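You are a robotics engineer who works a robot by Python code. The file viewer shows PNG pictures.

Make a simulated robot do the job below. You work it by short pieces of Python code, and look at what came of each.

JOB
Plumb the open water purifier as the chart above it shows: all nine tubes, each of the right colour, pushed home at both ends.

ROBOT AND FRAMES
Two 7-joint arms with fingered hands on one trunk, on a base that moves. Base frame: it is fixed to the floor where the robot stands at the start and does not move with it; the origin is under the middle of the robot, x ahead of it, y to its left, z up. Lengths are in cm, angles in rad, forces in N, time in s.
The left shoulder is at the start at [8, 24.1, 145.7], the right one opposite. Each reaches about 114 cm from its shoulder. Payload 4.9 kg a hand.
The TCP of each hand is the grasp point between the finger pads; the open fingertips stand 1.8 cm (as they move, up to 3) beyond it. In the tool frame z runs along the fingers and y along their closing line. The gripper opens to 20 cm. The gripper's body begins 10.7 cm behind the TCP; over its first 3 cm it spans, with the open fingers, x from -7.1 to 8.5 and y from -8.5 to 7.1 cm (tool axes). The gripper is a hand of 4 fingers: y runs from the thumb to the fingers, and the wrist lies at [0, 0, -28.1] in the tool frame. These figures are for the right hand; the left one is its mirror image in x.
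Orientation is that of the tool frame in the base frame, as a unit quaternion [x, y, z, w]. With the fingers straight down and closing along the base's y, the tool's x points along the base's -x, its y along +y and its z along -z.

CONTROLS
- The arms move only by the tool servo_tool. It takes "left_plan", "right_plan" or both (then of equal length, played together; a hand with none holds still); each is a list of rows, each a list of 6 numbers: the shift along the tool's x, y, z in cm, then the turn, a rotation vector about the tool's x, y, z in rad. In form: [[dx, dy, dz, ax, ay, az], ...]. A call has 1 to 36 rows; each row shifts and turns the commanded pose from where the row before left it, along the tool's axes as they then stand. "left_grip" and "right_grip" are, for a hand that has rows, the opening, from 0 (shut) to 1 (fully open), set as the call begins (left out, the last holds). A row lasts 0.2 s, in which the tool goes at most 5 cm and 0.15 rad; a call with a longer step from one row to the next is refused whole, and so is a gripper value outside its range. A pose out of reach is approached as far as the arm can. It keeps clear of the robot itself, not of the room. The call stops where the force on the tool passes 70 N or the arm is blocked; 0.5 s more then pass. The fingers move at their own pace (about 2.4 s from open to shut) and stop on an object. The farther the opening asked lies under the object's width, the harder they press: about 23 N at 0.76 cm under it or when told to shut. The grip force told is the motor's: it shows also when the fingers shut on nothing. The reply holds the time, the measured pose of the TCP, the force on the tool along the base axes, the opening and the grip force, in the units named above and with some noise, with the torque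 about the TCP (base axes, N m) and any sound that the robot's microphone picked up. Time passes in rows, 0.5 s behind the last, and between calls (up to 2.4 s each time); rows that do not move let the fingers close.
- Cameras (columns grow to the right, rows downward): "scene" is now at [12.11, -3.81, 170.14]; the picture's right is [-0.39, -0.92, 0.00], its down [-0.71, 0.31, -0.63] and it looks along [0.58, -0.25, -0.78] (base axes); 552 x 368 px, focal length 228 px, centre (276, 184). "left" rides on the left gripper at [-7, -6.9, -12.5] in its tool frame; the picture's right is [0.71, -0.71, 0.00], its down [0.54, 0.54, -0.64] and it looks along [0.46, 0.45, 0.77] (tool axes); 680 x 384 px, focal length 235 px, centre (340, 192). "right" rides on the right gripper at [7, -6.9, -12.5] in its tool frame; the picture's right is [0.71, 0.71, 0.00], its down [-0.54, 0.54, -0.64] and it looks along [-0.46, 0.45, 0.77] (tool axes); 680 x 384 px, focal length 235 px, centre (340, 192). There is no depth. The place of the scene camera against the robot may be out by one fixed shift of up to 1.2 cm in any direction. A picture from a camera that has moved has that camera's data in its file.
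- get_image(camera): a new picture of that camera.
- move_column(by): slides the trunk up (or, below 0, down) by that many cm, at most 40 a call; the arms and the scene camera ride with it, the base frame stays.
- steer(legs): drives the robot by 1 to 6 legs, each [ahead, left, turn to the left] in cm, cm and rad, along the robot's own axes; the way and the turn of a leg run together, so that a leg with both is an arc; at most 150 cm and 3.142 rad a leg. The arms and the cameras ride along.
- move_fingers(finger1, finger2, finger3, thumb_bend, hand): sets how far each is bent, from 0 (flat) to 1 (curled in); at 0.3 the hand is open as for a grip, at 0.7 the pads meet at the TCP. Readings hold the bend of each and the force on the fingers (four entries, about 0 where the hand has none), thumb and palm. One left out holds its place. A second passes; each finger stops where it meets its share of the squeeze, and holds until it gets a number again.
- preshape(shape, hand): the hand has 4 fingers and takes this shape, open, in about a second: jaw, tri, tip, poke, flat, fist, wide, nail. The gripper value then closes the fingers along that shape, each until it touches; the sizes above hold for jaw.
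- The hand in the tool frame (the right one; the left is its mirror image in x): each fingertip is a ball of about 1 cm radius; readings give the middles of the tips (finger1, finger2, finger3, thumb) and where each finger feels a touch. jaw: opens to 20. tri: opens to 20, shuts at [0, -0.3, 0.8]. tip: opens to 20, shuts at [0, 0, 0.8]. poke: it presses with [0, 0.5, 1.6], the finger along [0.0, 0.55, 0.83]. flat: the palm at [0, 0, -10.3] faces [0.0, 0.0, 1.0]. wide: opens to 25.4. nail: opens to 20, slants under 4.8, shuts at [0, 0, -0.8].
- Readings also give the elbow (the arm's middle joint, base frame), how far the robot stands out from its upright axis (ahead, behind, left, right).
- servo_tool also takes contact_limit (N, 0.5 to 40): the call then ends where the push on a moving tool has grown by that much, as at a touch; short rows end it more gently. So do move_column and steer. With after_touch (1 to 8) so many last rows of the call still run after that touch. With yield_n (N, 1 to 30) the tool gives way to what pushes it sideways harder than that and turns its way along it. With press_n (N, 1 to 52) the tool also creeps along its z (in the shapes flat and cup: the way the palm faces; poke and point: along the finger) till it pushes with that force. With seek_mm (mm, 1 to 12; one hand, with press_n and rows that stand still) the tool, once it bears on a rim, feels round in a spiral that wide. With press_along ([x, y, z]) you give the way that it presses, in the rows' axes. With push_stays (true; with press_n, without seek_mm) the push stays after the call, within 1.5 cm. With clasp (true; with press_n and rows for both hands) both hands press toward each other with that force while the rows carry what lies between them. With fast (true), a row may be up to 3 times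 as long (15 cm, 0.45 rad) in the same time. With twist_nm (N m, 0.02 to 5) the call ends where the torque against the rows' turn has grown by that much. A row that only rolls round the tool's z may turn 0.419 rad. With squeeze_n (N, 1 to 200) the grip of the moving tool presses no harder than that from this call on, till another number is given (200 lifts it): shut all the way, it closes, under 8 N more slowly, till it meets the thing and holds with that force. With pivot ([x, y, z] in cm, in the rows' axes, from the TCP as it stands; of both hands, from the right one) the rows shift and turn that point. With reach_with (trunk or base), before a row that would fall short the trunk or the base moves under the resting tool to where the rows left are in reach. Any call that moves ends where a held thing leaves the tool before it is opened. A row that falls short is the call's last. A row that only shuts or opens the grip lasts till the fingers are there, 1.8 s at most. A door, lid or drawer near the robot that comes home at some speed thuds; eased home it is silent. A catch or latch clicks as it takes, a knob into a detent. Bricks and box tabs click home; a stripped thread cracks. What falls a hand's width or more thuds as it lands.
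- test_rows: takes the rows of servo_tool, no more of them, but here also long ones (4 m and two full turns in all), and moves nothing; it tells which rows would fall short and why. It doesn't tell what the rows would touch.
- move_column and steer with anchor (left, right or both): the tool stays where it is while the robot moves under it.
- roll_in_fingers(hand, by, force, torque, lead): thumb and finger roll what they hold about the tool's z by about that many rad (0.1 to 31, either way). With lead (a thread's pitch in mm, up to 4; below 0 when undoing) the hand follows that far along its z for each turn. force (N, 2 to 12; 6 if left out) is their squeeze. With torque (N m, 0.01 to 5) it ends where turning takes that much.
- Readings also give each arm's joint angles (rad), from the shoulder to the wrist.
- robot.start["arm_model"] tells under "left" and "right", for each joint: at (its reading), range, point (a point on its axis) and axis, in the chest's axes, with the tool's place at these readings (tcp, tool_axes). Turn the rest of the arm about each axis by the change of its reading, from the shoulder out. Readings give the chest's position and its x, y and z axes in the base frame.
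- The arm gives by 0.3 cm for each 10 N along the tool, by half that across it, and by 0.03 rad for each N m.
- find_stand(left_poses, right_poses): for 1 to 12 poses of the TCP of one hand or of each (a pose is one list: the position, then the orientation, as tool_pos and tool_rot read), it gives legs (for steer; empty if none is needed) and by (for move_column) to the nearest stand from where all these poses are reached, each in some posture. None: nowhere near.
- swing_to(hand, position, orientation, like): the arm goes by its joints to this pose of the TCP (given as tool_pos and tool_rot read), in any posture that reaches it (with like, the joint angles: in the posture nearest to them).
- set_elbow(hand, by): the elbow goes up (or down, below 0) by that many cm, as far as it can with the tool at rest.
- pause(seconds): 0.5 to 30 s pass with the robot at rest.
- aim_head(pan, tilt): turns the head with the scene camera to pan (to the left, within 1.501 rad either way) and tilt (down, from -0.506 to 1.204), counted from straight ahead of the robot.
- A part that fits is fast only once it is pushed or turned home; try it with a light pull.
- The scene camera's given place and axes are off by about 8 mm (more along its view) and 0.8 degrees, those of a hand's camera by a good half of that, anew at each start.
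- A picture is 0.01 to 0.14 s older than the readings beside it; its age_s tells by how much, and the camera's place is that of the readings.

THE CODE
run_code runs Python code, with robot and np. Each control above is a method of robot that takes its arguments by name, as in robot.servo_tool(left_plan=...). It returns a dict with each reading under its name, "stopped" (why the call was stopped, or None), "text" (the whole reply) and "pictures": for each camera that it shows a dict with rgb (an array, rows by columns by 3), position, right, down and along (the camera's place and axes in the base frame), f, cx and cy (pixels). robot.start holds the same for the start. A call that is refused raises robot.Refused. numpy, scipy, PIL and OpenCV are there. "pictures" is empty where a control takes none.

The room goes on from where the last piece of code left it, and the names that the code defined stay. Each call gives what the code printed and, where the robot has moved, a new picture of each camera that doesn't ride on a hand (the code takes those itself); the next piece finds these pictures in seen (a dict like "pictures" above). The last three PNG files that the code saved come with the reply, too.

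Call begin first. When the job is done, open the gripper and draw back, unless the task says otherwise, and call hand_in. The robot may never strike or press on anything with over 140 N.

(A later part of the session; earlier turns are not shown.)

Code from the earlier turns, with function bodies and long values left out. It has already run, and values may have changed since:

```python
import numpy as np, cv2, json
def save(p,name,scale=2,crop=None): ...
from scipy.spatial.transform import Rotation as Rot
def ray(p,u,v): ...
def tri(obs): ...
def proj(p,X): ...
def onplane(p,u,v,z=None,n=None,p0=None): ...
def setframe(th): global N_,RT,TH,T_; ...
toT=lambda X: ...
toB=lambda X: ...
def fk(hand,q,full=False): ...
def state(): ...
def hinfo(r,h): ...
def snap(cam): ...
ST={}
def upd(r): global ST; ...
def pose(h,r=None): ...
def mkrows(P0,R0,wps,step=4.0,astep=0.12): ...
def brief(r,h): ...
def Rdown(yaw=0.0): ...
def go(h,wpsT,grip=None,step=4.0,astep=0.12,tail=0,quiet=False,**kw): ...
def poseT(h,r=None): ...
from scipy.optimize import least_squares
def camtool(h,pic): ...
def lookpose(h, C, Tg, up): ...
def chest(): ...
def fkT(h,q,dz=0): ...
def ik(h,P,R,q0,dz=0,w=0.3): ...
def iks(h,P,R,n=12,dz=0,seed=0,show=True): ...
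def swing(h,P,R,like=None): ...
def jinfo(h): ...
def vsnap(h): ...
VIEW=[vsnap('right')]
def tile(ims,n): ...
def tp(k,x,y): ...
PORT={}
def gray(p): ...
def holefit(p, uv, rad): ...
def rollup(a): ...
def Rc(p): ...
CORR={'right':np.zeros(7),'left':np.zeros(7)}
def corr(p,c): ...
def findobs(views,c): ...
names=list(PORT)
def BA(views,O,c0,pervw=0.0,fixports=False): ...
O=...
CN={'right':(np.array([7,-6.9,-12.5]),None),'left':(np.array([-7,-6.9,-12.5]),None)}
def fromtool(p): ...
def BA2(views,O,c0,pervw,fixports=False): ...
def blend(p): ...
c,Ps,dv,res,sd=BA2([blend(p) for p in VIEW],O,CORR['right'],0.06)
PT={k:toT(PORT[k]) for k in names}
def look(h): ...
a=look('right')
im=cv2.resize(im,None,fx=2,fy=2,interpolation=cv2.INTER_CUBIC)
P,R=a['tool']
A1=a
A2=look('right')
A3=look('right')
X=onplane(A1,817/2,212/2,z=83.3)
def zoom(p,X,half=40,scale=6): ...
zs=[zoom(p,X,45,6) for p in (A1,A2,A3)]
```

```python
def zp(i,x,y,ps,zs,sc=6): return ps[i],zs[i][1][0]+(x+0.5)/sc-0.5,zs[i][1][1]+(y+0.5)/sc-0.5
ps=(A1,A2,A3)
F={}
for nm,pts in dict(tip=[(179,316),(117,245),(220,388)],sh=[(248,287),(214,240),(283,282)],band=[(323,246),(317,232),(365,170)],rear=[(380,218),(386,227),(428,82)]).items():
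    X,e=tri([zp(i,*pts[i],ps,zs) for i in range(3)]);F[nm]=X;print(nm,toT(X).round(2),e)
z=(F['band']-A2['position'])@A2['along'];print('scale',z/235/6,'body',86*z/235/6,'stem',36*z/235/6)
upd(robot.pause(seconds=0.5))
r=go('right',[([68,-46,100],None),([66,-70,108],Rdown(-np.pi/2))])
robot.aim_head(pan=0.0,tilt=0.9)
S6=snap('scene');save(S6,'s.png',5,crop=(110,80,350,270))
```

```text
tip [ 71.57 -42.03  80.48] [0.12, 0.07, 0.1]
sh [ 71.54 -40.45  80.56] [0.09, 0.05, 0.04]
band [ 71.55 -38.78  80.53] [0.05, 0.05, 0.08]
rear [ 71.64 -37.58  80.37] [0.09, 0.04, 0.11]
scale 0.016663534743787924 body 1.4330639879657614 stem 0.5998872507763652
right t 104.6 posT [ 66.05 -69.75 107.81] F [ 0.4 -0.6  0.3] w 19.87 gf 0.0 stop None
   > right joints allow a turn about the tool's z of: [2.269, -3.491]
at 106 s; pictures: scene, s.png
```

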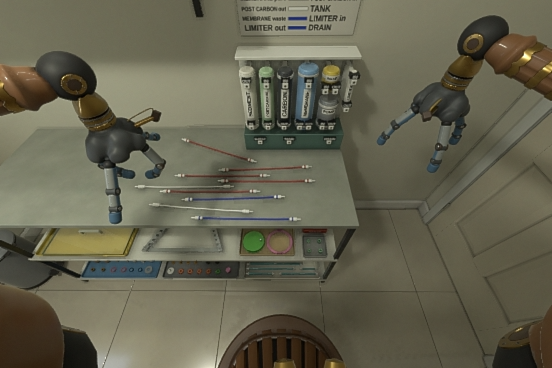

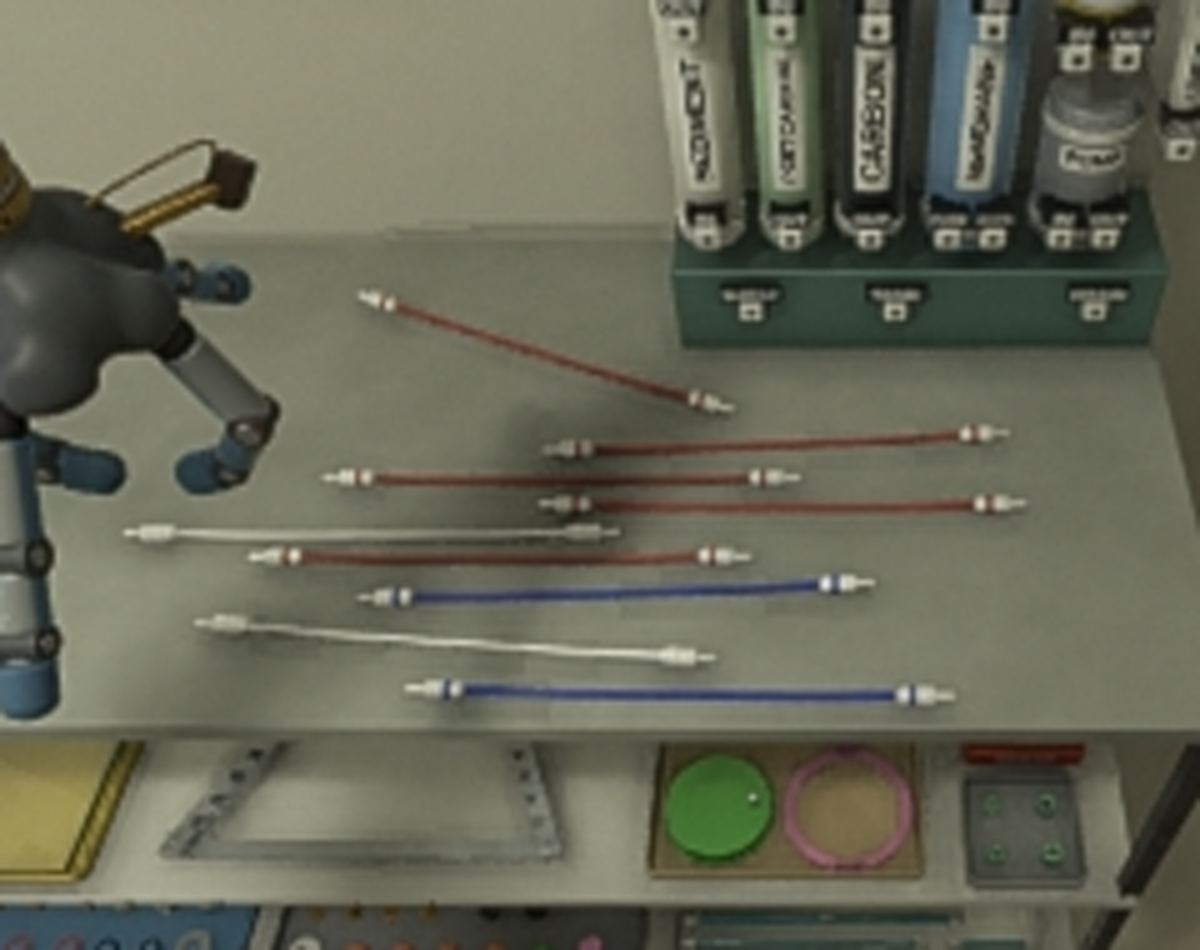

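```python
r=go('right',([55,-50,112],Rdown(-np.pi/2)))
upd(robot.preshape(shape='tip',hand='right'))
upd(robot.servo_tool(right_plan=[[0]*6],right_grip=0.15))
robot.aim_head(pan=-0.45,tilt=0.7)
ims=[]
for f1,f3 in [(0.5,0.5),(0.65,0.65),(0.8,0.5),(0.9,0.5),(1.0,0.5),(1.0,1.0)]:
    r=upd(robot.move_fingers(finger1=f1,finger3=f3,hand='right'));r=upd(robot.pause(seconds=1));hinfo(r,'right');print('  ',r['right_finger forces'])
    s=snap('scene');ims.append(zoom(s,toB([55,-50,119]),50,4)[0])
save(tile(ims,3),'s.png',1)
```

```text
right t 107.6 posT [ 55.02 -50.14 112.03] F [0.1 0.4 0.4] w 19.87 gf 0.0 stop None
   > right joints allow a turn about the tool's z of: [1.92, -4.189]
fingers 7.79 [0.37, 0.64, 0.43, 0.64] [[8.98, -0.01, 1.53], [0.03, 2.44, 0.75], [-7.48, 0.06, 1.27], [0.02, -2.48, 0.79]]
   [0.0, 0.1, 0.1, 0.0, 0.1, 0.1]
fingers 1.89 [0.65, 0.64, 0.65, 0.64] [[2.31, 0.05, 0.87], [0.03, 2.44, 0.75], [-2.27, -0.07, 0.8], [0.02, -2.48, 0.79]]
   [0.0, 0.1, 0.1, 0.1, 0.0, 0.0]
fingers 1.8 [0.8, 0.64, 0.5, 0.64] [[-0.98, 0.11, -1.05], [0.03, 2.44, 0.75], [-5.92, -0.01, 0.81], [0.02, -2.48, 0.79]]
   [0.0, 0.1, 0.0, 0.1, 0.1, 0.1]
fingers 3.84 [0.9, 0.64, 0.5, 0.64] [[-2.16, -0.06, -3.37], [0.03, 2.44, 0.75], [-6.01, -0.05, 0.76], [0.02, -2.48, 0.79]]
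   [0.1, 0.0, 0.0, 0.0, 0.0, 0.1]
fingers 6.0 [1.0, 0.64, 0.5, 0.64] [[-2.52, 0.01, -5.68], [0.03, 2.44, 0.75], [-6.01, -0.05, 0.76], [0.02, -2.48, 0.79]]
   [0.0, 0.0, 0.0, 0.0, 0.0, 0.0]
fingers 6.02 [1.0, 0.64, 0.83, 0.64] [[-2.64, 0.03, -5.79], [0.03, 2.44, 0.75], [0.38, 0.02, -2.33], [0.02, -2.48, 0.79]]
   [0.0, 0.0, 0.0, 0.0, 0.0, 0.1]
at 127 s; pictures: scene, s.png
```

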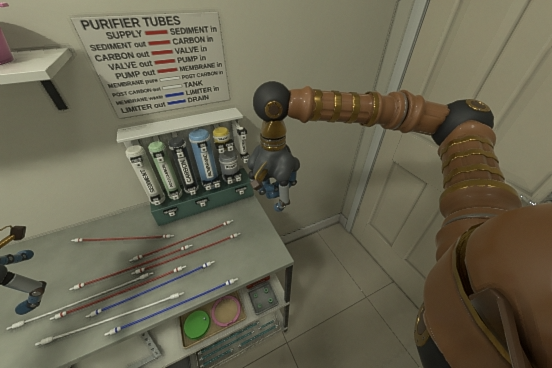

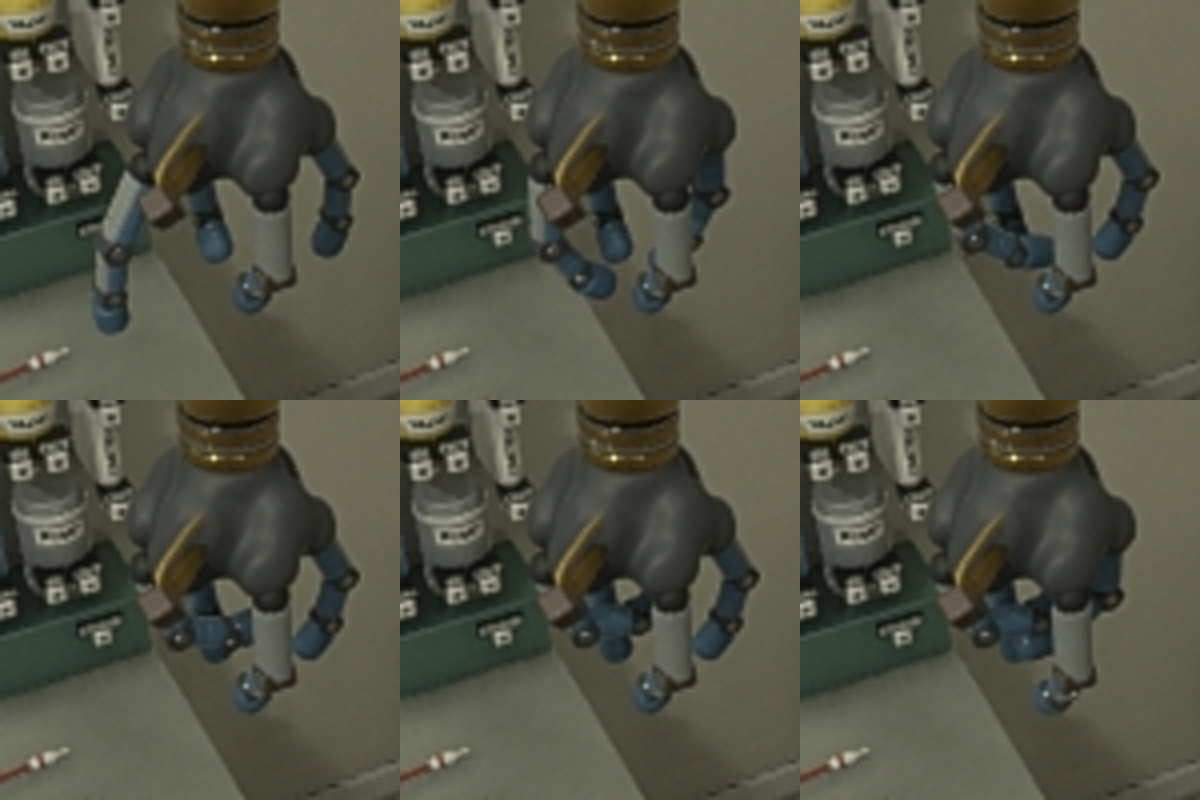

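```python
hinfo(upd(robot.pause(seconds=1)),'right')
def Rgrasp(h,d,up,beta):
    # tool orientation (table frame) for a plug along d, hand on the 'up' side, angle beta between plug and tool z
    d=np.array(d,float);d/=np.linalg.norm(d);u=np.array(up,float);u-=d*(u@d);u/=np.linalg.norm(u)
    z=np.cos(beta)*d-np.sin(beta)*u;x=np.sin(beta)*d+np.cos(beta)*u
    if h=='left': x=-x
    return np.stack([x,np.cross(z,x),z],1)
B=np.radians(42)
for nm,P,d,up in [('pick left-pointing',[60,-5,81],[0,1,0],[0,0,1]),('pick right-pointing',[60,-40,81],[0,-1,0],[0,0,1]),('insert low',[87,-30,86],[1,0,0],[0,0,1]),('insert top',[87,-40,112],[1,0,0],[0,0,1]),('insert side',[87,-40,94],[1,0,0],[0,-1,0.4]),('pick toward me',[56,-40,81],[-1,0,0],[0,0,1])]:
    print(nm);o=iks('right',P,Rgrasp('right',d,up,B),n=14,show=False)
    o=[a for a in o if a[1][2]<0]
    for m,q,el in o[:3]: print('  ',round(m,2),q.round(2),el.round(0))
```

```text
fingers 6.32 [1.0, 0.64, 0.87, 0.68] [[-2.69, -0.01, -6.11], [0.03, 2.44, 0.75], [1.02, -0.02, -2.99], [0.02, -2.48, 0.79]]
pick left-pointing
   0.98 [ 0.43  0.87 -1.59  1.59  1.29 -0.82  1.  ] [ 41. -63. 102.]
   0.98 [ 0.42  0.74 -1.43  1.59  1.19 -0.96  0.94] [ 37. -61.  99.]
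   0.73 [ 0.37  0.61 -1.26  1.59 -2.04  1.08 -2.27] [ 34. -58.  95.]
pick right-pointing
   0.25 [ 0.06  1.48 -2.21  1.48  1.44 -1.76 -1.66] [ 52. -51. 125.]
   0.22 [ 0.08  1.46 -2.18  1.48 -1.72  1.78  1.48] [ 52. -52. 124.]
insert low
   0.81 [-0.27  0.44 -0.12  1.54 -0.26 -1.19  1.97] [ 30. -45.  92.]
   0.78 [ 0.08  0.5  -0.62  1.54 -0.15 -1.23  2.16] [ 32. -51.  94.]
   0.47 [ 0.4   0.76 -1.25  1.54  0.06 -1.25  2.53] [ 39. -61. 100.]
insert top
   0.49 [ 0.66  1.56 -1.57  1.82 -2.37  1.27 -0.29] [ 46. -76. 131.]
   0.47 [ 0.59  1.15 -1.2   1.82  0.51 -1.53  2.5 ] [ 45. -72. 115.]
   0.32 [ 0.29  0.82 -0.67  1.82  0.17 -1.69  2.07] [ 42. -59. 103.]
insert side
   0.91 [ 0.95  0.68 -1.33  1.6  -1.95  0.49 -0.82] [ 28. -73.  97.]
   0.89 [ 0.97  0.75 -1.43  1.6  -1.94  0.41 -0.76] [ 29. -75.  99.]
   0.89 [ 0.98  0.77 -1.45  1.6  -1.94  0.4  -0.74] [ 29. -76. 100.]
pick toward me
   0.23 [ 0.26  1.51 -2.33  1.15 -0.7   1.53  2.15] [ 52. -60. 126.]
   0.21 [ 0.41  1.24 -1.84  1.15  1.96 -1.8  -0.8 ] [ 48. -65. 116.]
   0.2 [ 0.42  1.24 -1.84  1.15 -1.19  1.8   2.35] [ 48. -65. 116.]
at 128 s; pictures: scene
```

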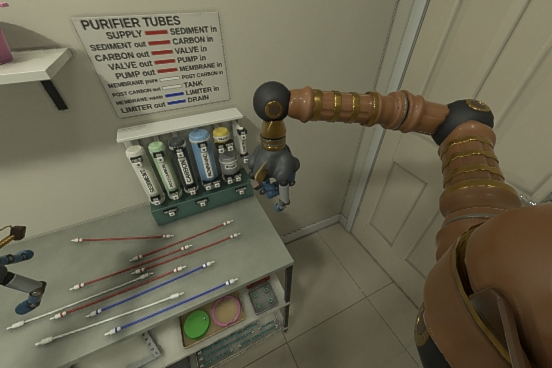

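```python
r=go('right',([58,-75,108],Rdown(-np.pi/2)))
upd(robot.preshape(shape='jaw',hand='left'))
upd(robot.servo_tool(left_plan=[[0]*6],left_grip=1.0))
robot.aim_head(pan=0.0,tilt=0.75)
def follow(h,wps,q0=None,dz=0,verbose=True):
    q=np.array(ST[h+'_joint angles'] if q0 is None else q0);Pp,Rp=poseT(h);worst=0
    for P,R in wps:
        P=np.array(P,float);rv=Rot.from_matrix(Rp.T@R).as_rotvec();n=int(max(2,np.linalg.norm(rv)/0.35,np.linalg.norm(P-Pp)/10))
        for i in range(1,n+1):
            q,e=ik(h,Pp+(P-Pp)*i/n,Rp@Rot.from_rotvec(rv*i/n).as_matrix(),q,dz);worst=max(worst,e)
        Pp,Rp=P,R
        if verbose: print(P.round(0),q.round(2),round(e,2),fkT(h,q,dz)[2][3].round(0))
    return q,worst
LV=[lookpose('left',C,Tg,rollup(a)) for C,Tg,a in [([58,-14,108],[90,-24,101],-1.4),([60,-24,106],[90,-27,101],-1.5),([60,-36,105],[90,-37,101],-1.4),([60,-34,106],[90,-34,101],-0.7),([60,-26,107],[90,-28,101],-0.7),([60,-26,104],[90,-27,100],0),([60,-36,110],[90,-38,103],0),([60,-30,108],[90,-34,102],0.6)]]
follow('left',[([56,0,112],Rdown(-1.2))]+LV)
```

```text
right t 129.9 posT [ 57.89 -75.09 108.08] F [-0.5  0.5  0.5] w 6.33 gf 0.2 stop None
   > right joints allow a turn about the tool's z of: [2.443, -3.491]
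[ 56.   0. 112.] [ 1.09  1.76 -1.47  2.12 -1.36  1.56 -1.74] 0.0 [ 31.  33. 139.]
[ 73. -19. 105.] [ 1.18  0.91 -1.55  1.95 -1.57  0.58 -2.92] 0.04 [ 25.  27. 103.]
[ 76. -26. 103.] [ 1.06  0.73 -1.54  1.99 -2.3   0.49 -2.35] 0.01 [26. 20. 97.]
[ 76. -37. 103.] [ 0.68  0.48 -1.23  1.96 -2.69  0.71 -2.34] 0.02 [27.  7. 92.]
[ 76. -34. 103.] [ 0.6   1.11 -1.49  2.   -2.61  1.16 -2.16] 0.01 [ 43.  16. 111.]
[ 75. -27. 103.] [ 0.78  1.3  -1.62  2.04 -2.41  0.95 -2.17] 0.0 [ 41.  24. 119.]
[ 76. -26. 101.] [ 0.48  1.67 -1.85  1.97 -2.36  1.27 -2.25] 0.0 [ 49.  13. 134.]
[ 75. -37. 106.] [ 0.27  1.72 -1.75  1.79 -2.13  1.32 -2.34] 0.0 [ 51.   4. 137.]
[ 75. -32. 105.] [ 0.13  1.83 -1.99  1.78 -2.15  1.51 -2.63] 0.0 [ 51.  -2. 141.]
at 133 s; pictures: scene
```

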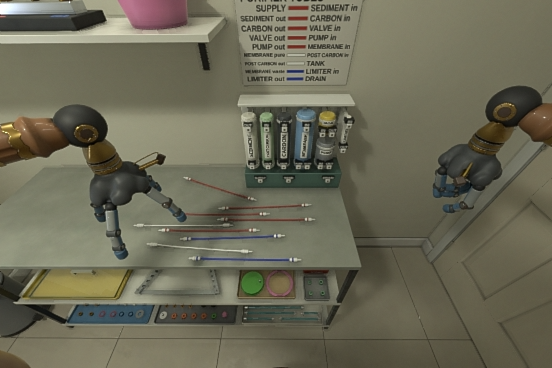

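```python
go('left',([56,0,112],Rdown(-1.2)))
VL=[]
for P,R in LV:
    r=go('left',(P,R),quiet=True)
    if r['stopped']:break
    VL.append(vsnap('left'));print((poseT('left')[0]-P).round(2),end=' ');jinfo('left')
CN['left']=(np.mean([p['tool'][1].T@(p['position']-p['tool'][0]) for p in VL],0),Rot.from_matrix([p['tool'][1].T@Rc(p) for p in VL]).mean().as_matrix())
print(CN['left'])
VLb=[blend(p) for p in VL]
ims=[]
for p in VLb[1:7:2]:
    im=cv2.resize(p['rgb'],None,fx=1.5,fy=1.5)
    for k in names:
        uv=proj(p,PORT[k]);cv2.circle(im,tuple(int(x) for x in uv*1.5+0.25),2,(255,0,0),-1)
    ims.append(im[:500,250:770])
save(np.hstack(ims),'l.png',1)
```

```text
left t 135.9 posT [ 56.07  -0.14 112.07] F [-0.4 -0.4  1.3] w 19.99 gf 0.0 stop None
   > left joints allow a turn about the tool's z of: [1.222, -3.665]
[-0.08 -0.07 -0.03] left [1.204, 0.923, -1.576, 1.972, -1.543, 0.564, -2.939] elbow [ 24.5  28.  103.6] chest [  0.5 -28.2 130.8]
[-0.03  0.16 -0.05] left [1.086, 0.724, -1.562, 2.004, -2.288, 0.487, -2.367] elbow [25.5 20.  97.5] chest [  0.4 -28.2 131.1]
[-0.12 -0.09  0.  ] left [0.747, 0.548, -1.354, 1.984, -2.747, 0.675, -2.208] elbow [28.3  9.6 93.4] chest [  0.5 -28.3 131.1]
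[ 0.15 -0.11  0.16] left [0.593, 0.958, -1.377, 2.021, -2.662, 1.243, -2.302] elbow [ 41.1  13.1 105.7] chest [  0.6 -28.4 131. ]
[ 0.08  0.03 -0.05] left [0.771, 0.986, -1.395, 2.058, -2.457, 1.173, -2.466] elbow [ 37.6  19.2 107. ] chest [  0.5 -28.2 131.2]
[-0.01  0.07 -0.02] left [0.546, 1.342, -1.611, 2.0, -2.529, 1.503, -2.51] elbow [ 47.3  15.4 121.3] chest [  0.6 -28.3 131.2]
[-0.17 -0.13 -0.11] left [0.293, 1.415, -1.501, 1.824, -2.354, 1.59, -2.513] elbow [ 51.5   5.  124.7] chest [  0.6 -28.5 131.2]
[0.13 0.08 0.12] left [0.188, 1.719, -1.857, 1.813, -2.25, 1.63, -2.695] elbow [ 52.2   0.7 136. ] chest [  0.6 -28.5 130.7]
(array([ -6.873,  -6.847, -12.45 ]), array([[ 0.707,  0.542,  0.455],
       [-0.708,  0.542,  0.454],
       [-0.   , -0.642,  0.766]]))
at 152 s; pictures: scene, l.png
```

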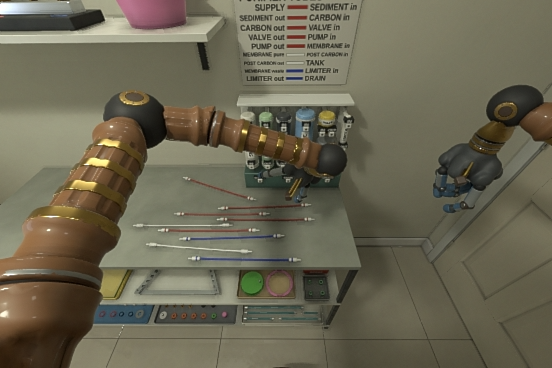

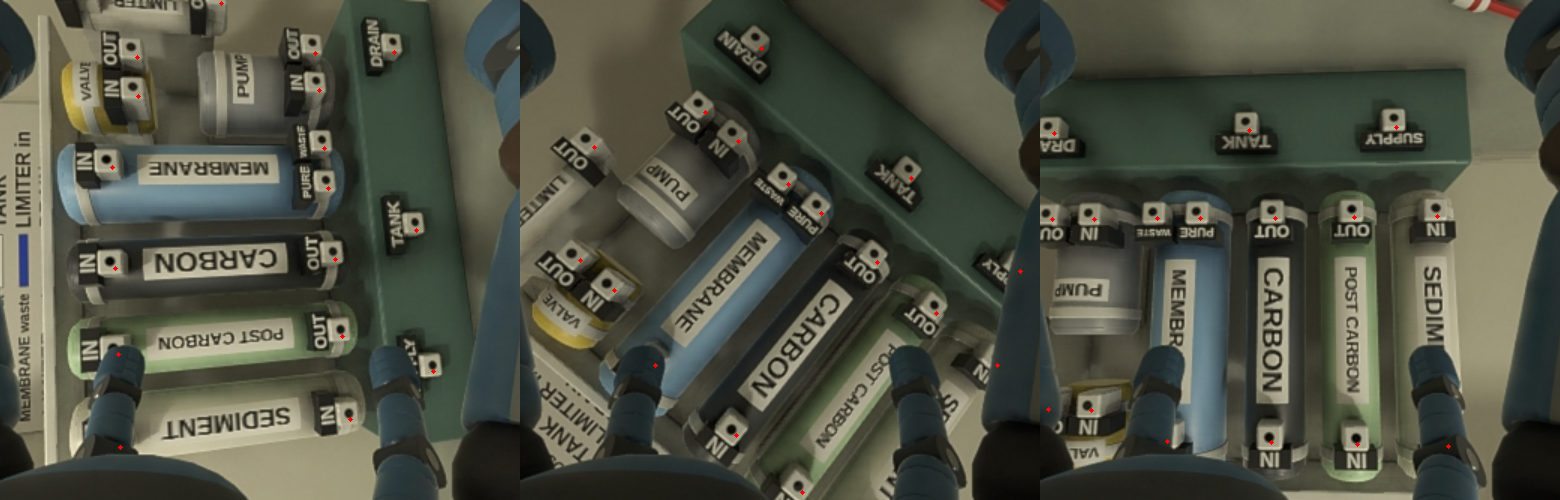

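```python
c=np.array([0.25,0.6,0,0,0,0,0.])
for it in range(3):
    OL=findobs(VLb,c)
    c,Ps,dv,res,sd=BA2(VLb,OL,c,0.06,fixports=True);print(len(OL),c.round(4),sd[:7].round(3),res.std(),dv.std(0).round(3))
CORR['left']=c
print([ (p['tool'][1].T@(p['position']-p['tool'][0])).round(2) for p in VL])
go('left',[LV[5],LV[3],([58,5,110],Rdown(-1.4))]);jinfo('left')
robot.aim_head(pan=0.0,tilt=0.8)
upd(robot.pause(seconds=1))
S7=snap('scene')
im,off=zoom(S7,PORT['WASTE']+[0,0,5],70,6)
for k in names:
    uv=(proj(S7,PORT[k])-off+0.5)*6;cv2.circle(im,tuple(int(x) for x in uv),3,(255,0,0),-1)
save(im,'s.png',1)
```

```text
114 [ 0.348  0.459  0.44  -0.005 -0.001  0.005 -0.001] [0.024 0.025 0.09  0.001 0.    0.    0.003] 0.02297077979007938 [0.058 0.034 0.038 0.001 0.    0.001]
114 [ 0.348  0.459  0.44  -0.005 -0.001  0.005 -0.001] [0.024 0.025 0.09  0.001 0.    0.    0.003] 0.023011313728393157 [0.058 0.034 0.038 0.001 0.    0.001]
114 [ 0.348  0.459  0.44  -0.005 -0.001  0.005 -0.001] [0.024 0.025 0.09  0.001 0.    0.    0.003] 0.023011315828657817 [0.058 0.034 0.038 0.001 0.    0.001]
[array([ -6.86,  -6.8 , -12.58]), array([ -6.94,  -6.94, -12.49]), array([ -6.75,  -6.65, -12.35]), array([ -6.95,  -6.75, -12.43]), array([ -6.94,  -6.88, -12.48]), array([ -6.83,  -6.97, -12.49]), array([ -6.82,  -6.92, -12.36]), array([ -6.91,  -6.88, -12.42])]
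left t 157.0 posT [ 58.13   5.09 110.06] F [-0.5 -0.1 -0.3] w 19.99 gf 0.0 stop None
   > left joints allow a turn about the tool's z of: [0.873, -5.061]
left [1.154, 1.574, -1.405, 2.072, -1.487, 1.71, -2.049] elbow [ 29.7  35.2 132. ] chest [  0.4 -28.1 131.2]
at 159 s; pictures: scene, s.png
```

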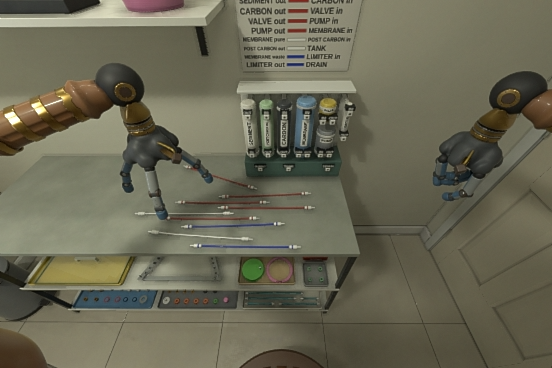

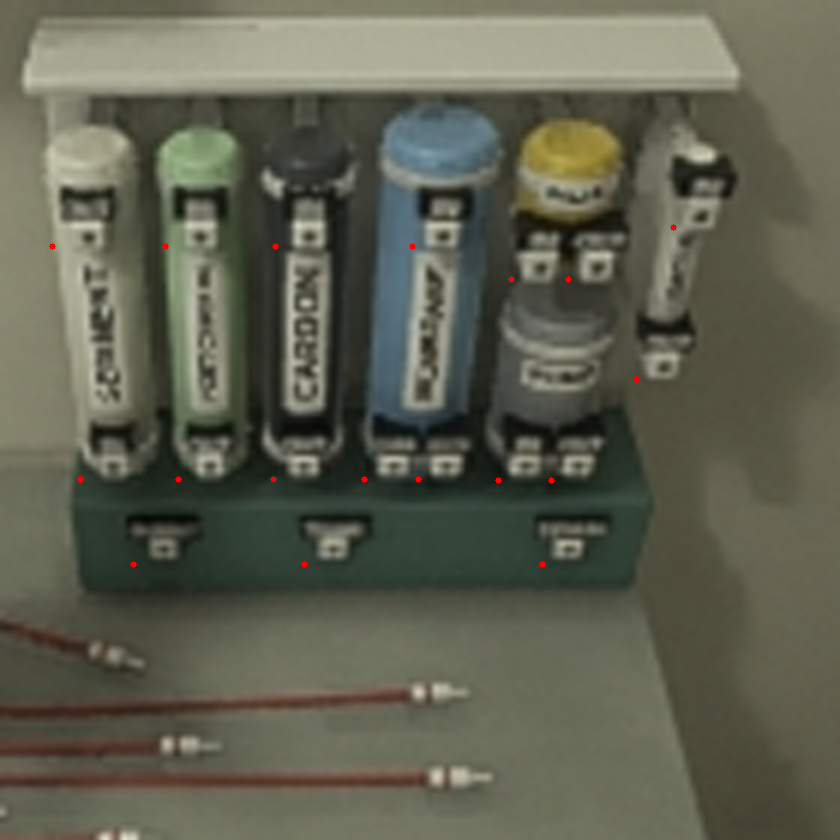

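```python
pk={'SED_OUT':(89,238),'PC_IN':(200,238),'CARB_IN':(308,238),'MEM_IN':(442,237),'V_IN':(539,269),'V_OUT':(595,268),'L_IN':(701,217),'L_OUT':(661,366),'SED_IN':(113,467),'PC_OUT':(209,467),'CARB_OUT':(303,466),'PURE':(393,466),'WASTE':(446,466),'P_IN':(525,466),'P_OUT':(577,466),'SUPPLY':(163,549),'TANK':(333,549),'DRAIN':(567,549)}
Xs=[PORT[k] for k in pk]+[F['tip'],F['band']];uvs=[np.array(v) for v in pk.values()]+[np.array((491,777)),np.array((446,777))]
uvs=(np.array(uvs)+0.5)/6-0.5+off
f=lambda c:np.r_[(proj(corr(S7,np.r_[c,0]),np.array(Xs))-uvs).ravel()/0.15,c[:3]/1.2,c[3:]/0.02]
s_=least_squares(f,np.zeros(6));CORR['scene']=np.r_[s_.x,0];print(s_.x,s_.fun[:-6].std()*0.15)
def scene(): return corr(snap('scene'),CORR['scene'])
S6c=corr(S6,CORR['scene'])
ends={'R1':((358,295),(735,407)),'R2':((543,450),(1010,432)),'R3':((322,478),(802,477)),'R4':((538,503),(1028,503)),'W1':((123,533),(621,532)),'R5':((249,557),(752,556)),'B1':((357,598),(876,582)),'W2':((194,622),(717,658)),'B2':((404,688),(957,695))}
TUBE={}
for k,(a,b) in ends.items():
    A_,B_=[toT(onplane(S6c,(x+0.5)/5-0.5+110,(y+0.5)/5-0.5+80,z=80.55)) for x,y in (a,b)];TUBE[k]=(A_,B_);print(k,A_.round(1),B_.round(1),np.linalg.norm(A_-B_).round(1))
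print('edge',toT(onplane(S6c,600/5+110,728/5+80,z=79.8)),toT(onplane(S6c,359,225,z=79.8)))
```

```text
[-1.932 -0.291 -1.671 -0.014 -0.003  0.005] 0.11658253730997548
R1 [98.  21.  80.6] [ 82.8 -17.   80.6] 41.0
R2 [77.7 -0.4 80.6] [ 79.6 -41.5  80.6] 41.2
R3 [74.6 18.2 80.6] [ 74.5 -23.2  80.6] 41.4
R4 [71.8 -0.9 80.6] [ 71.6 -42.3  80.6] 41.4
W1 [68.7 33.2 80.6] [68.7 -8.2 80.6] 41.5
R5 [66.2 21.9 80.6] [ 66.2 -19.2  80.6] 41.2
B1 [62.2 12.1 80.6] [ 63.6 -29.3  80.6] 41.4
W2 [60.  24.3 80.6] [ 56.6 -16.9  80.5] 41.4
B2 [54.   6.5 80.6] [ 53.3 -35.1  80.6] 41.5
edge [50.888 -8.709 79.8  ] [ 50.985 -56.408  79.8  ]
at 159 s; pictures: none, as the robot has not moved
```

```python
def fingers(h,wait=0,**k):
    r=upd(robot.move_fingers(hand=h,**k))
    if wait: r=upd(robot.pause(seconds=wait))
    return r
def curl(h,b=0.62):
    fingers(h,finger1=0.45,finger3=0.45,finger2=b,thumb_bend=b,wait=1)
    fingers(h,finger3=1.0,wait=2.5);r=fingers(h,finger1=1.0,wait=3);hinfo(r,h)
go('left',([64,46,95],Rgrasp('left',[0,-1,0],[0,0,1],np.radians(90))));jinfo('left')
curl('left')
for be in (90,50,42,35):
    R=Rgrasp('left',[0,-1,0],[0,0,1],np.radians(be))
    P=np.array([64,46,86.])-0.8*R[:,2]
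    go('left',(P,R),quiet=True)
    r=go('left',(P-[0,0,6.5],R),step=0.25,contact_limit=3,quiet=True)
    Pm,Rm=poseT('left');print(be,'tips z',[(Pm+Rm@t)[2].round(2) for t in np.array(r['left_fingertips'])],r['left_finger forces'],r['left_moment']);jinfo('left')
    go('left',(P,R),quiet=True)
print(r['text'])
```

```text
left t 162.3 posT [62.87 39.06 97.58] F [-1.1  0.3  0.8] w 19.99 gf 0.1 stop None
   > left hand out of reach, approached as far as the arm can: row 10 (row 10: joint 7 at its end (1 is at the shoulder); short by 3.7 cm and 0.017 rad)
   > left joints allow a turn about the tool's z of: [0.0, -5.934]
left [1.361, 1.571, -1.7, 1.461, -1.557, 1.436, -3.007] elbow [ 20.9  38.7 131. ] chest [  0.5 -28.1 131.7]
fingers 2.76 [0.86, 0.62, 1.0, 0.63] [[0.71, -0.07, -2.85], [-0.01, 3.0, 0.86], [-2.66, -0.05, -6.15], [0.0, -2.45, 0.38]]
90 tips z [np.float64(90.69), np.float64(87.02), np.float64(93.8), np.float64(87.37)] [0.0, 0.0, 0.1, 0.1, 0.1, 0.0] [-0.03, 0.0, -0.01]
left [1.353, 1.559, -1.918, 1.314, -1.553, 1.211, -3.011] elbow [ 21.3  38.5 129.7] chest [  0.5 -28.1 131.6]
50 tips z [np.float64(90.79), np.float64(87.12), np.float64(93.9), np.float64(87.47)] [0.1, 0.0, 0.2, 0.0, 0.1, 0.0] [0.01, -0.03, -0.01]
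left [1.353, 1.559, -1.918, 1.312, -1.553, 1.21, -3.014] elbow [ 21.3  38.5 129.7] chest [  0.5 -28.1 131.6]
42 tips z [np.float64(90.93), np.float64(87.29), np.float64(94.04), np.float64(87.59)] [0.1, 0.0, 0.1, 0.0, 0.0, 0.0] [0.01, -0.03, 0.02]
left [1.361, 1.559, -1.916, 1.312, -1.552, 1.206, -3.004] elbow [ 20.9  39.  129.7] chest [  0.5 -28.1 131.6]
35 tips z [np.float64(90.89), np.float64(87.24), np.float64(94.03), np.float64(87.56)] [0.0, 0.1, 0.1, 0.0, 0.1, 0.0] [0.0, 0.02, 0.0]
left [1.361, 1.555, -1.913, 1.302, -1.543, 1.21, -3.016] elbow [ 21.2  38.7 129.5] chest [  0.5 -28.1 131.6]
t: 193.3
left_tool_pos: [70.63, 30.56, 88.01]
left_tool_rot: [0.733, 0.68, 0.027, -0.005]
left_wrist_force: [0.0, 1.2, -1.0]
left_moment: [0.0, 0.02, 0.0]
left_grip_width: 2.76
left_finger_force: 0.0
left_shape: fingers
left_bend: [0.86, 0.62, 1.0, 0.63]
left_finger forces: [0.0, 0.1, 0.1, 0.0, 0.1, 0.0]
left_fingertips: [[0.71, -0.07, -2.85], [-0.01, 3.0, 0.86], [-2.66, -0.05, -6.15], [0.0, -2.45, 0.38]]
left_joint angles: [1.361, 1.555, -1.913, 1.302, -1.543, 1.21, -3.016]
left_elbow: [30.24, 32.08, 129.49]
left hand out of reach, approached as far as the arm can: row 1 (row 1: joint 7 at its end (1 is at the shoulder); short by 0.3 cm and 0.035 rad)
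right_tool_pos: [37.11, -87.13, 108.14]
right_tool_rot: [0.791, 0.612, -0.001, 0.0]
right_wrist_force: [-0.6, -0.2, 0.0]
right_moment: [0.01, 0.0, -0.01]
right_grip_width: 6.33
right_finger_force: 0.0
right_shape: fingers
right_bend: [1.0, 0.64, 0.87, 0.68]
right_finger forces: [0.2, 0.1, 0.0, 0.1, 0.0, 0.0]
right_fingertips: [[-2.69, -0.01, -6.11], [0.03, 2.44, 0.75], [1.05, -0.07, -3.05], [0.02, -2.48, 0.79]]
right_joint angles: [1.36, 1.541, -1.438, 1.967, 1.593, -1.702, 0.607]
right_elbow: [-3.42, -97.14, 130.91]
left joints allow a turn about the tool's z of: [0.0, -5.934]
trunk travel left (down, up): [-33.0, 51.0]
robot x, y, heading: [-7.06, -26.86, -0.253]
stands out: [69.0, 30.0, 82.1, 74.8]
chest position: [-6.6, -27.29, 131.58]
chest axes: [[0.9682, -0.2503, -0.0035], [0.2503, 0.9682, -0.0006], [0.0036, -0.0003, 1.0]]
head pan, tilt: [-0.002, 0.799]
at 194 s; pictures: scene
```

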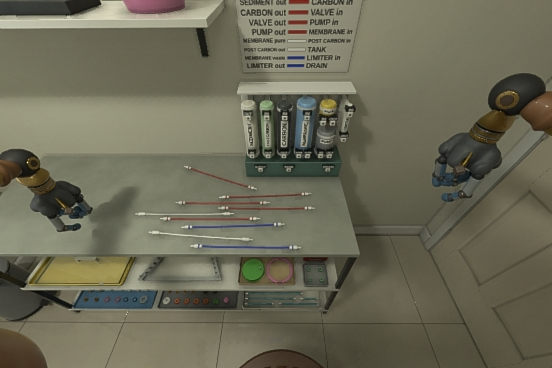

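```python
class Short(Exception): pass
def go(h,wpsT,grip=None,step=4.0,astep=0.12,tail=0,quiet=False,check=True,**kw):
    if isinstance(wpsT,tuple): wpsT=[wpsT]
    P0,R0=pose(h)
    wps=[];Rl=R0;Pl=P0
    for P,R in wpsT:
        Rl=Rl if R is None else RT@R
        Pl=Pl if P is None else toB(P)
        wps.append((Pl,Rl))
    rows=mkrows(P0,R0,wps,step,astep)+[[0.]*6]*tail
    for i in range(0,len(rows),36):
        a={h+'_plan':rows[i:i+36]}
        if grip is not None: a[h+'_grip']=grip
        r=upd(robot.servo_tool(**a,**kw))
        short='out of reach' in r['text']
        if r['stopped'] or short: break
    if not quiet or r['stopped'] or short: brief(r,h)
    if check and (short or (r['stopped'] and not kw)): jinfo(h);raise Short(r['stopped'] or 'short')
    return r
def brief(r,h):
    P,R=pose(h,r)
    print(h,'t',r['t'],'posT',toT(P).round(2),'F',toT(r[h+'_wrist_force']).round(1),'w',r[h+'_grip_width'],'ff',r[h+'_finger forces'],'stop',r['stopped'])
    for ln in r['text'].split('\n'):
        if not (ln.startswith(('t:','left_','right_','trunk travel','robot x','stands out','chest ','head pan')) or 'allow a turn' in ln): print('   >',ln)
R90=Rgrasp('left',[1,-0.3,0],[0,0,1],np.radians(90))
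go('left',[([62,44,95],None),([76,38,95],R90)]);jinfo('left')
for b in (0.4,0.5,0.55,0.6,0.65,0.7):
    r=fingers('left',thumb_bend=b,finger2=b-0.03,wait=1);hinfo(r,'left')
```

```text
left t 196.6 posT [76.1  38.08 95.22] F [0.2 0.6 0. ] w 2.76 ff [0.1, 0.0, 0.0, 0.1, 0.1, 0.0] stop None
left [1.002, 1.6, -1.857, 0.976, -1.388, 1.347, -1.909] elbow [ 35.3  31.6 131.8] chest [  0.6 -28.  131.6]
fingers 7.85 [0.86, 0.37, 1.0, 0.41] [[0.71, -0.07, -2.85], [-0.02, 9.2, 0.83], [-2.66, -0.05, -6.15], [-0.03, -8.54, 0.83]]
fingers 5.19 [0.86, 0.47, 1.0, 0.5] [[0.71, -0.07, -2.85], [0.0, 6.79, 0.78], [-2.66, -0.05, -6.15], [-0.04, -5.6, 0.62]]
fingers 4.21 [0.86, 0.52, 1.0, 0.55] [[0.71, -0.07, -2.85], [0.04, 5.55, 0.78], [-2.66, -0.05, -6.15], [-0.02, -4.41, 0.61]]
fingers 3.36 [0.86, 0.56, 1.0, 0.6] [[0.71, -0.07, -2.85], [-0.02, 4.48, 0.84], [-2.66, -0.05, -6.15], [-0.03, -3.15, 0.63]]
fingers 2.37 [0.86, 0.62, 1.0, 0.66] [[0.71, -0.07, -2.85], [0.01, 2.99, 0.85], [-2.66, -0.05, -6.15], [0.05, -1.83, 0.35]]
fingers 1.94 [0.86, 0.67, 1.0, 0.71] [[0.71, -0.07, -2.85], [0.01, 1.69, 0.85], [-2.66, -0.05, -6.15], [-0.01, -0.52, 0.39]]
at 209 s; pictures: scene
```

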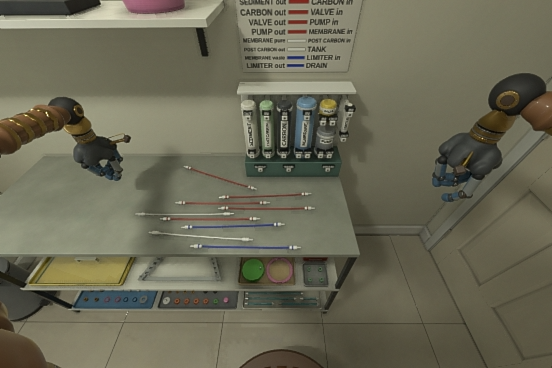

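```python
r=fingers('left',thumb_bend=0.45,finger2=0.45,wait=1)
r=fingers('left',finger1=0.45,wait=2)
r=fingers('left',finger3=0.6,finger1=0.6,wait=3);hinfo(r,'left')
for b in (0.8,0.9,1.0):
    r=fingers('left',thumb_bend=b,wait=2);hinfo(r,'left')
r=fingers('left',finger2=1.0,wait=3);hinfo(r,'left')
a=look('left')
r=fingers('left',finger2=0.45,wait=2);r=fingers('left',thumb_bend=0.45,wait=2)
r=fingers('left',finger2=1.0,wait=3);r=fingers('left',thumb_bend=1.0,wait=3);hinfo(r,'left')
r=fingers('left',finger3=0.67,finger1=0.67,wait=1);hinfo(r,'left')
b=look('left')
save(np.hstack([a['rgb'][60:,140:540],b['rgb'][60:,140:540]]),'l.png',1.6)
```

```text
fingers 6.57 [0.6, 0.45, 0.6, 0.45] [[-3.61, 0.02, 0.75], [-0.02, 7.22, 0.77], [3.46, 0.0, 0.72], [-0.05, -7.24, 0.8]]
fingers 2.94 [0.6, 0.45, 0.6, 0.82] [[-3.61, 0.02, 0.75], [-0.02, 7.22, 0.77], [3.46, 0.0, 0.72], [0.03, 1.39, -1.49]]
fingers 4.1 [0.6, 0.45, 0.6, 0.89] [[-3.61, 0.02, 0.75], [-0.02, 7.22, 0.77], [3.46, 0.0, 0.72], [-0.04, 2.46, -2.64]]
fingers 6.05 [0.6, 0.45, 0.6, 0.99] [[-3.61, 0.02, 0.75], [-0.02, 7.22, 0.77], [3.46, 0.0, 0.72], [0.09, 3.38, -4.97]]
fingers 6.41 [0.6, 0.85, 0.6, 1.0] [[-3.61, 0.02, 0.75], [0.04, -0.41, -2.89], [3.46, 0.0, 0.72], [0.0, 3.41, -5.43]]
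fingers 3.63 [0.6, 1.0, 0.6, 0.85] [[-3.61, 0.02, 0.75], [-0.03, -2.16, -5.8], [3.46, 0.0, 0.72], [-0.03, 1.95, -2.46]]
fingers 2.7 [0.67, 1.0, 0.67, 0.87] [[-1.83, 0.03, 0.87], [0.03, -2.08, -5.83], [1.74, 0.05, 0.79], [0.0, 2.02, -2.37]]
at 251 s; pictures: scene, l.png
```

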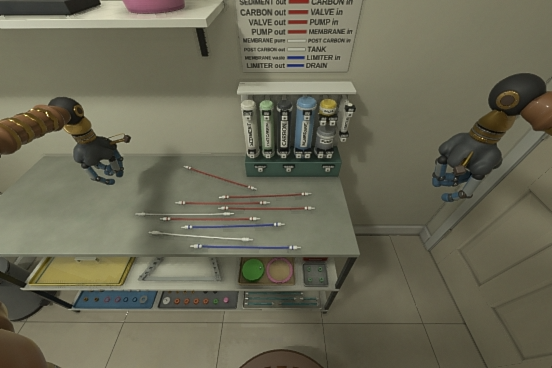

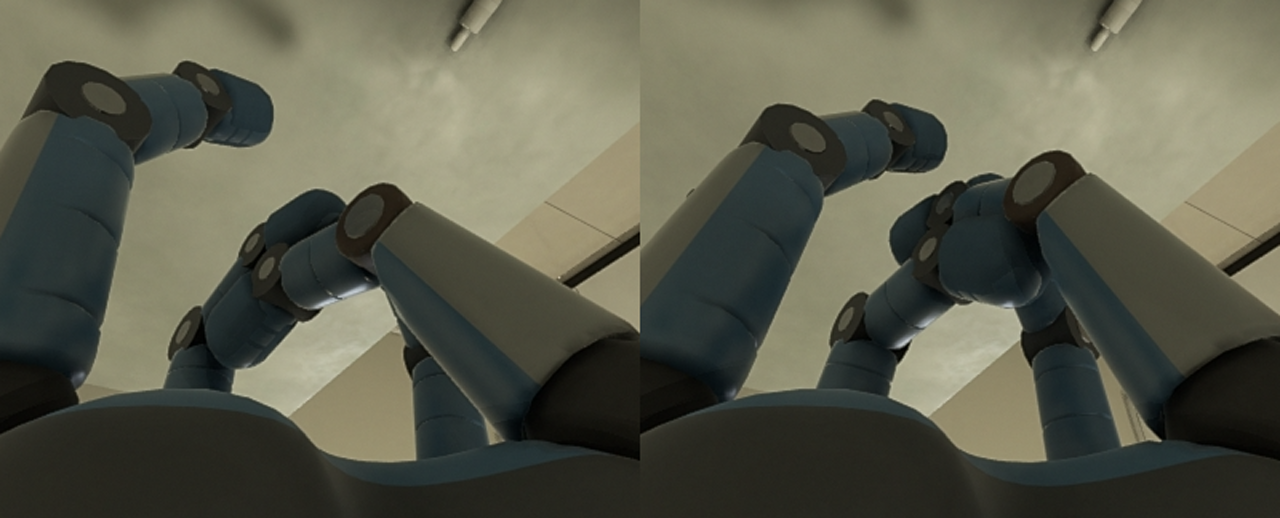

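```python
fingers('left',finger1=0.45,finger3=0.45,wait=1)
fingers('left',thumb_bend=0.45,wait=3);fingers('left',finger2=0.45,wait=3)
fingers('left',finger3=1.0,wait=3);r=fingers('left',finger1=1.0,wait=3)
r=fingers('left',finger2=0.63,thumb_bend=0.61,wait=1);hinfo(r,'left')
for be in (90,52,44,36):
    R=Rgrasp('left',[1,-0.3,0],[0,0,1],np.radians(be))
    P=np.array([78,38,84.5])-0.8*R[:,2]
    go('left',(P,R),quiet=True)
    r=go('left',(P-[0,0,4.5],R),step=0.15,contact_limit=3,quiet=True)
    Pm,Rm=poseT('left');print(be,'tips z',[float((Pm+Rm@t)[2].round(2)) for t in np.array(r['left_fingertips'])],r['left_moment']);jinfo('left')
    if be==44: print(r['text'])
    go('left',(P,R),quiet=True)
```

```text
fingers 2.99 [0.86, 0.63, 1.0, 0.62] [[0.84, 0.02, -2.95], [0.05, 2.79, 0.8], [-2.77, -0.02, -6.14], [0.03, -2.85, 0.49]]
left t 278.6 posT [77.84 38.1  81.99] F [-0.7 -0.5  3.3] w 2.92 ff [0.0, 3.3, 0.0, 0.1, 0.0, 0.0] stop stopped in row 24 (left hand): the force on the tool changed by as much as was asked; the commanded pose now lies on the row's line, as far along as the tool got
   > stopped in row 24 (left hand): the force on the tool changed by as much as was asked; the commanded pose now lies on the row's line, as far along as the tool got
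90 tips z [84.94, 81.25, 88.14, 81.67] [0.05, -0.06, -0.01]
left [0.859, 1.407, -1.887, 0.672, -1.424, 1.239, -2.053] elbow [ 39.4  26.9 122.9] chest [  0.5 -28.1 131.6]
left t 286.6 posT [77.88 38.25 81.88] F [ 1.3 -0.2  3.1] w 2.92 ff [0.0, 3.1, 0.0, 0.1, 0.0, 0.0] stop stopped in row 25 (left hand): the force on the tool changed by as much as was asked; the commanded pose now lies on the row's line, as far along as the tool got
   > stopped in row 25 (left hand): the force on the tool changed by as much as was asked; the commanded pose now lies on the row's line, as far along as the tool got
52 tips z [83.71, 81.18, 88.42, 81.62] [0.01, -0.07, -0.02]
left [1.332, 1.246, -1.752, 1.192, -1.463, 0.684, -2.138] elbow [ 21.9  36.  116.6] chest [  0.3 -28.1 131.6]
left t 294.1 posT [77.44 38.13 81.73] F [ 0.4 -0.4  5.7] w 2.92 ff [0.0, 5.2, 0.1, 0.0, 0.1, 0.0] stop stopped in row 27 (left hand): the force on the tool changed by as much as was asked; the commanded pose now lies on the row's line, as far along as the tool got
   > stopped in row 27 (left hand): the force on the tool changed by as much as was asked; the commanded pose now lies on the row's line, as far along as the tool got
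44 tips z [83.19, 81.12, 87.98, 81.49] [0.04, -0.14, 0.02]
left [1.401, 1.152, -1.689, 1.211, -1.408, 0.625, -2.306] elbow [ 18.7  35.2 112.8] chest [  0.4 -28.1 131.6]
t: 294.1
left_tool_pos: [84.55, 17.36, 81.73]
left_tool_rot: [0.249, 0.885, -0.105, 0.378]
left_wrist_force: [0.3, -0.5, 5.7]
left_moment: [0.04, -0.14, 0.02]
left_grip_width: 2.92
left_finger_force: 2.6
left_shape: fingers
left_bend: [0.86, 0.63, 1.0, 0.62]
left_finger forces: [0.0, 5.2, 0.1, 0.0, 0.1, 0.0]
left_fingertips: [[0.81, 0.01, -2.96], [-0.01, 2.68, 0.9], [-2.77, -0.02, -6.14], [0.01, -2.71, 0.32]]
left_touch: [-, [0.63, 2.54, 2.01], -, -]
left_joint angles: [1.401, 1.152, -1.689, 1.211, -1.408, 0.625, -2.306]
left_elbow: [27.0, 29.35, 112.79]
right_tool_pos: [37.09, -87.27, 108.01]
right_tool_rot: [0.791, 0.612, 0.0, -0.001]
right_wrist_force: [-0.3, -0.2, -0.1]
right_moment: [-0.01, 0.03, -0.02]
right_grip_width: 6.33
right_finger_force: 0.0
right_shape: fingers
right_bend: [1.0, 0.64, 0.87, 0.68]
right_finger forces: [0.1, 0.0, 0.0, 0.0, 0.0, 0.1]
right_fingertips: [[-2.69, -0.01, -6.11], [0.03, 2.44, 0.75], [1.05, -0.07, -3.05], [0.02, -2.48, 0.79]]
right_joint angles: [1.36, 1.541, -1.438, 1.967, 1.593, -1.702, 0.607]
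right_elbow: [-3.2, -97.28, 130.71]
left joints allow a turn about the tool's z of: [0.698, -6.283]
trunk travel left (down, up): [-33.3, 50.7]
robot x, y, heading: [-7.06, -26.86, -0.253]
stands out: [80.5, 30.0, 78.1, 74.9]
chest position: [-6.74, -27.25, 131.6]
chest axes: [[0.9681, -0.2505, -0.003], [0.2505, 0.9681, 0.0001], [0.0029, -0.0008, 1.0]]
head pan, tilt: [-0.002, 0.799]
stopped in row 27 (left hand): the force on the tool changed by as much as was asked; the commanded pose now lies on the row's line, as far along as the tool got
left t 301.5 posT [77.37 38.33 81.6 ] F [ 2.1 -0.1  4.8] w 2.92 ff [0.1, 4.7, 0.0, 0.0, 0.1, 0.1] stop stopped in row 26 (left hand): the force on the tool changed by as much as was asked; the commanded pose now lies on the row's line, as far along as the tool got
   > stopped in row 26 (left hand): the force on the tool changed by as much as was asked; the commanded pose now lies on the row's line, as far along as the tool got
36 tips z [82.67, 81.05, 87.44, 81.39] [0.1, -0.16, -0.02]
left [1.45, 1.038, -1.602, 1.201, -1.337, 0.597, -2.508] elbow [ 16.7  33.6 108.7] chest [  0.4 -28.2 131.6]
at 302 s; pictures: scene
```

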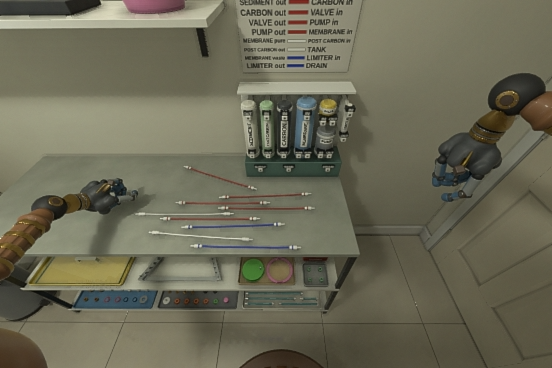

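```python
from scipy.optimize import minimize
PROF=[(0,0.3,1.6,0.3),(1.6,0.725,3.7,0.725),(3.7,0.725,4.55,0.5)]
ANG=np.linspace(0,2*np.pi,24,endpoint=False)
def basis(d):
    a=np.cross(d,[0,0,1.]) if abs(d[2])<0.9 else np.cross(d,[1.,0,0]);a/=np.linalg.norm(a);return a,np.cross(d,a)
def hulls(p,tip,d,prof=None):
    a,b=basis(d);ring=np.outer(np.cos(ANG),a)+np.outer(np.sin(ANG),b)
    return [cv2.convexHull(proj(p,np.vstack([tip-d*s0+ring*r0,tip-d*s1+ring*r1])).astype(np.float32))[:,0] for s0,r0,s1,r1 in (prof or PROF)]
def drawplug(im,off,sc,p,tip,d,col=(0,255,0)):
    for hl in hulls(p,tip,d): cv2.polylines(im,[np.round(((hl-off+0.5)*sc-0.5)*16).astype(np.int32)],True,col,1,cv2.LINE_AA,4)
    return im
def fgmap(c):
    # c: float rgb crop; plug (white, red, blue band) =1, table=0
    L=c.mean(2);mx=c.max(2);mn=c.min(2)
    red=np.clip(((c[...,0]-c[...,1])/(mx+10)-0.15)/0.25,0,1)
    blue=np.clip(((c[...,2]-c[...,1])/(mx+10)-0.12)/0.25,0,1)
    finger=np.clip(((c[...,2]-c[...,0])/(mx+10)-0.02)/0.1,0,1)*(1-blue)
    ok=(finger<0.1)&(red<0.1)&(blue<0.1)
    bg=np.median(L[ok]);hi=np.percentile(L[ok],98.5)
    hi=max(hi,bg*1.3)
    w=np.clip((L-(bg+0.15*(hi-bg)))/(0.45*(hi-bg)),0,1)
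    f=np.maximum(w,np.maximum(red,blue))
    return f*(1-finger)+0.5*finger
class Roi:
    def __init__(s,p,X,half=None,sc=4):
        z=(X-p['position'])@p['along'];half=half or int(4.2*p['f']/z)
        s.p=p;s.sc=sc;s.im,s.off=zoom(p,X,half,sc);s.off=np.array(s.off);s.f=(fgmap(s.im.astype(float))-0.5).astype(np.float32);s.norm=(sc*p['f']/z)**2
    def score(s,tip,d,prof=None):
        m=np.zeros(s.f.shape,np.uint8)
        for hl in hulls(s.p,tip,d,prof): cv2.fillConvexPoly(m,np.round(((hl-s.off+0.5)*s.sc-0.5)*16).astype(np.int32),255,cv2.LINE_AA,4)
        return float((m*s.f).sum())/255/s.norm
    def show(s,tip,d,size=360):
        k=size/s.im.shape[0];return drawplug(cv2.resize(s.im,(size,size),interpolation=cv2.INTER_CUBIC),s.off,s.sc*k,s.p,tip,d)
def nm(f,x0,steps,rounds=2):
    x=np.array(x0,float)
    for i in range(rounds):
        sim=np.vstack([x,x+np.diag(np.array(steps)*(0.5**i)*(-1)**i)])
        r=minimize(f,x,method='Nelder-Mead',options=dict(initial_simplex=sim,xatol=2e-3,fatol=1e-4,maxfev=500));x=r.x
    return x,r.fun
def dirT(yaw,pit): return np.array([np.cos(yaw)*np.cos(pit),np.sin(yaw)*np.cos(pit),np.sin(pit)])
rois=[Roi(p,F['sh']) for p in (A1,A2,A3)]
def f(x):
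    prof=[(0,x[5],x[6],x[5]),(x[6],x[7],x[8],x[7]),(x[8],x[7],x[9],x[10]),(x[9],0.32,6,0.32)]
    return -sum(r.score(toB(x[:3]),toB(dirT(x[3],x[4])),prof) for r in rois)
x,v=nm(f,[71.57,-42.03,80.6,-np.pi/2,0,0.3,1.6,0.725,3.7,4.55,0.5],[.1]*3+[.05,.05]+[.03,.1,.05,.1,.1,.05],4);print(x,v)
save(np.hstack([r.show(toB(x[:3]),toB(dirT(x[3],x[4]))) for r in rois]),'r.png',1)
```

```text
[ 71.496 -41.99   80.718  -1.617   0.121   0.195   1.75    0.628   3.832   4.608   0.293] -6.8918210438462495
at 302 s; pictures: r.png
```

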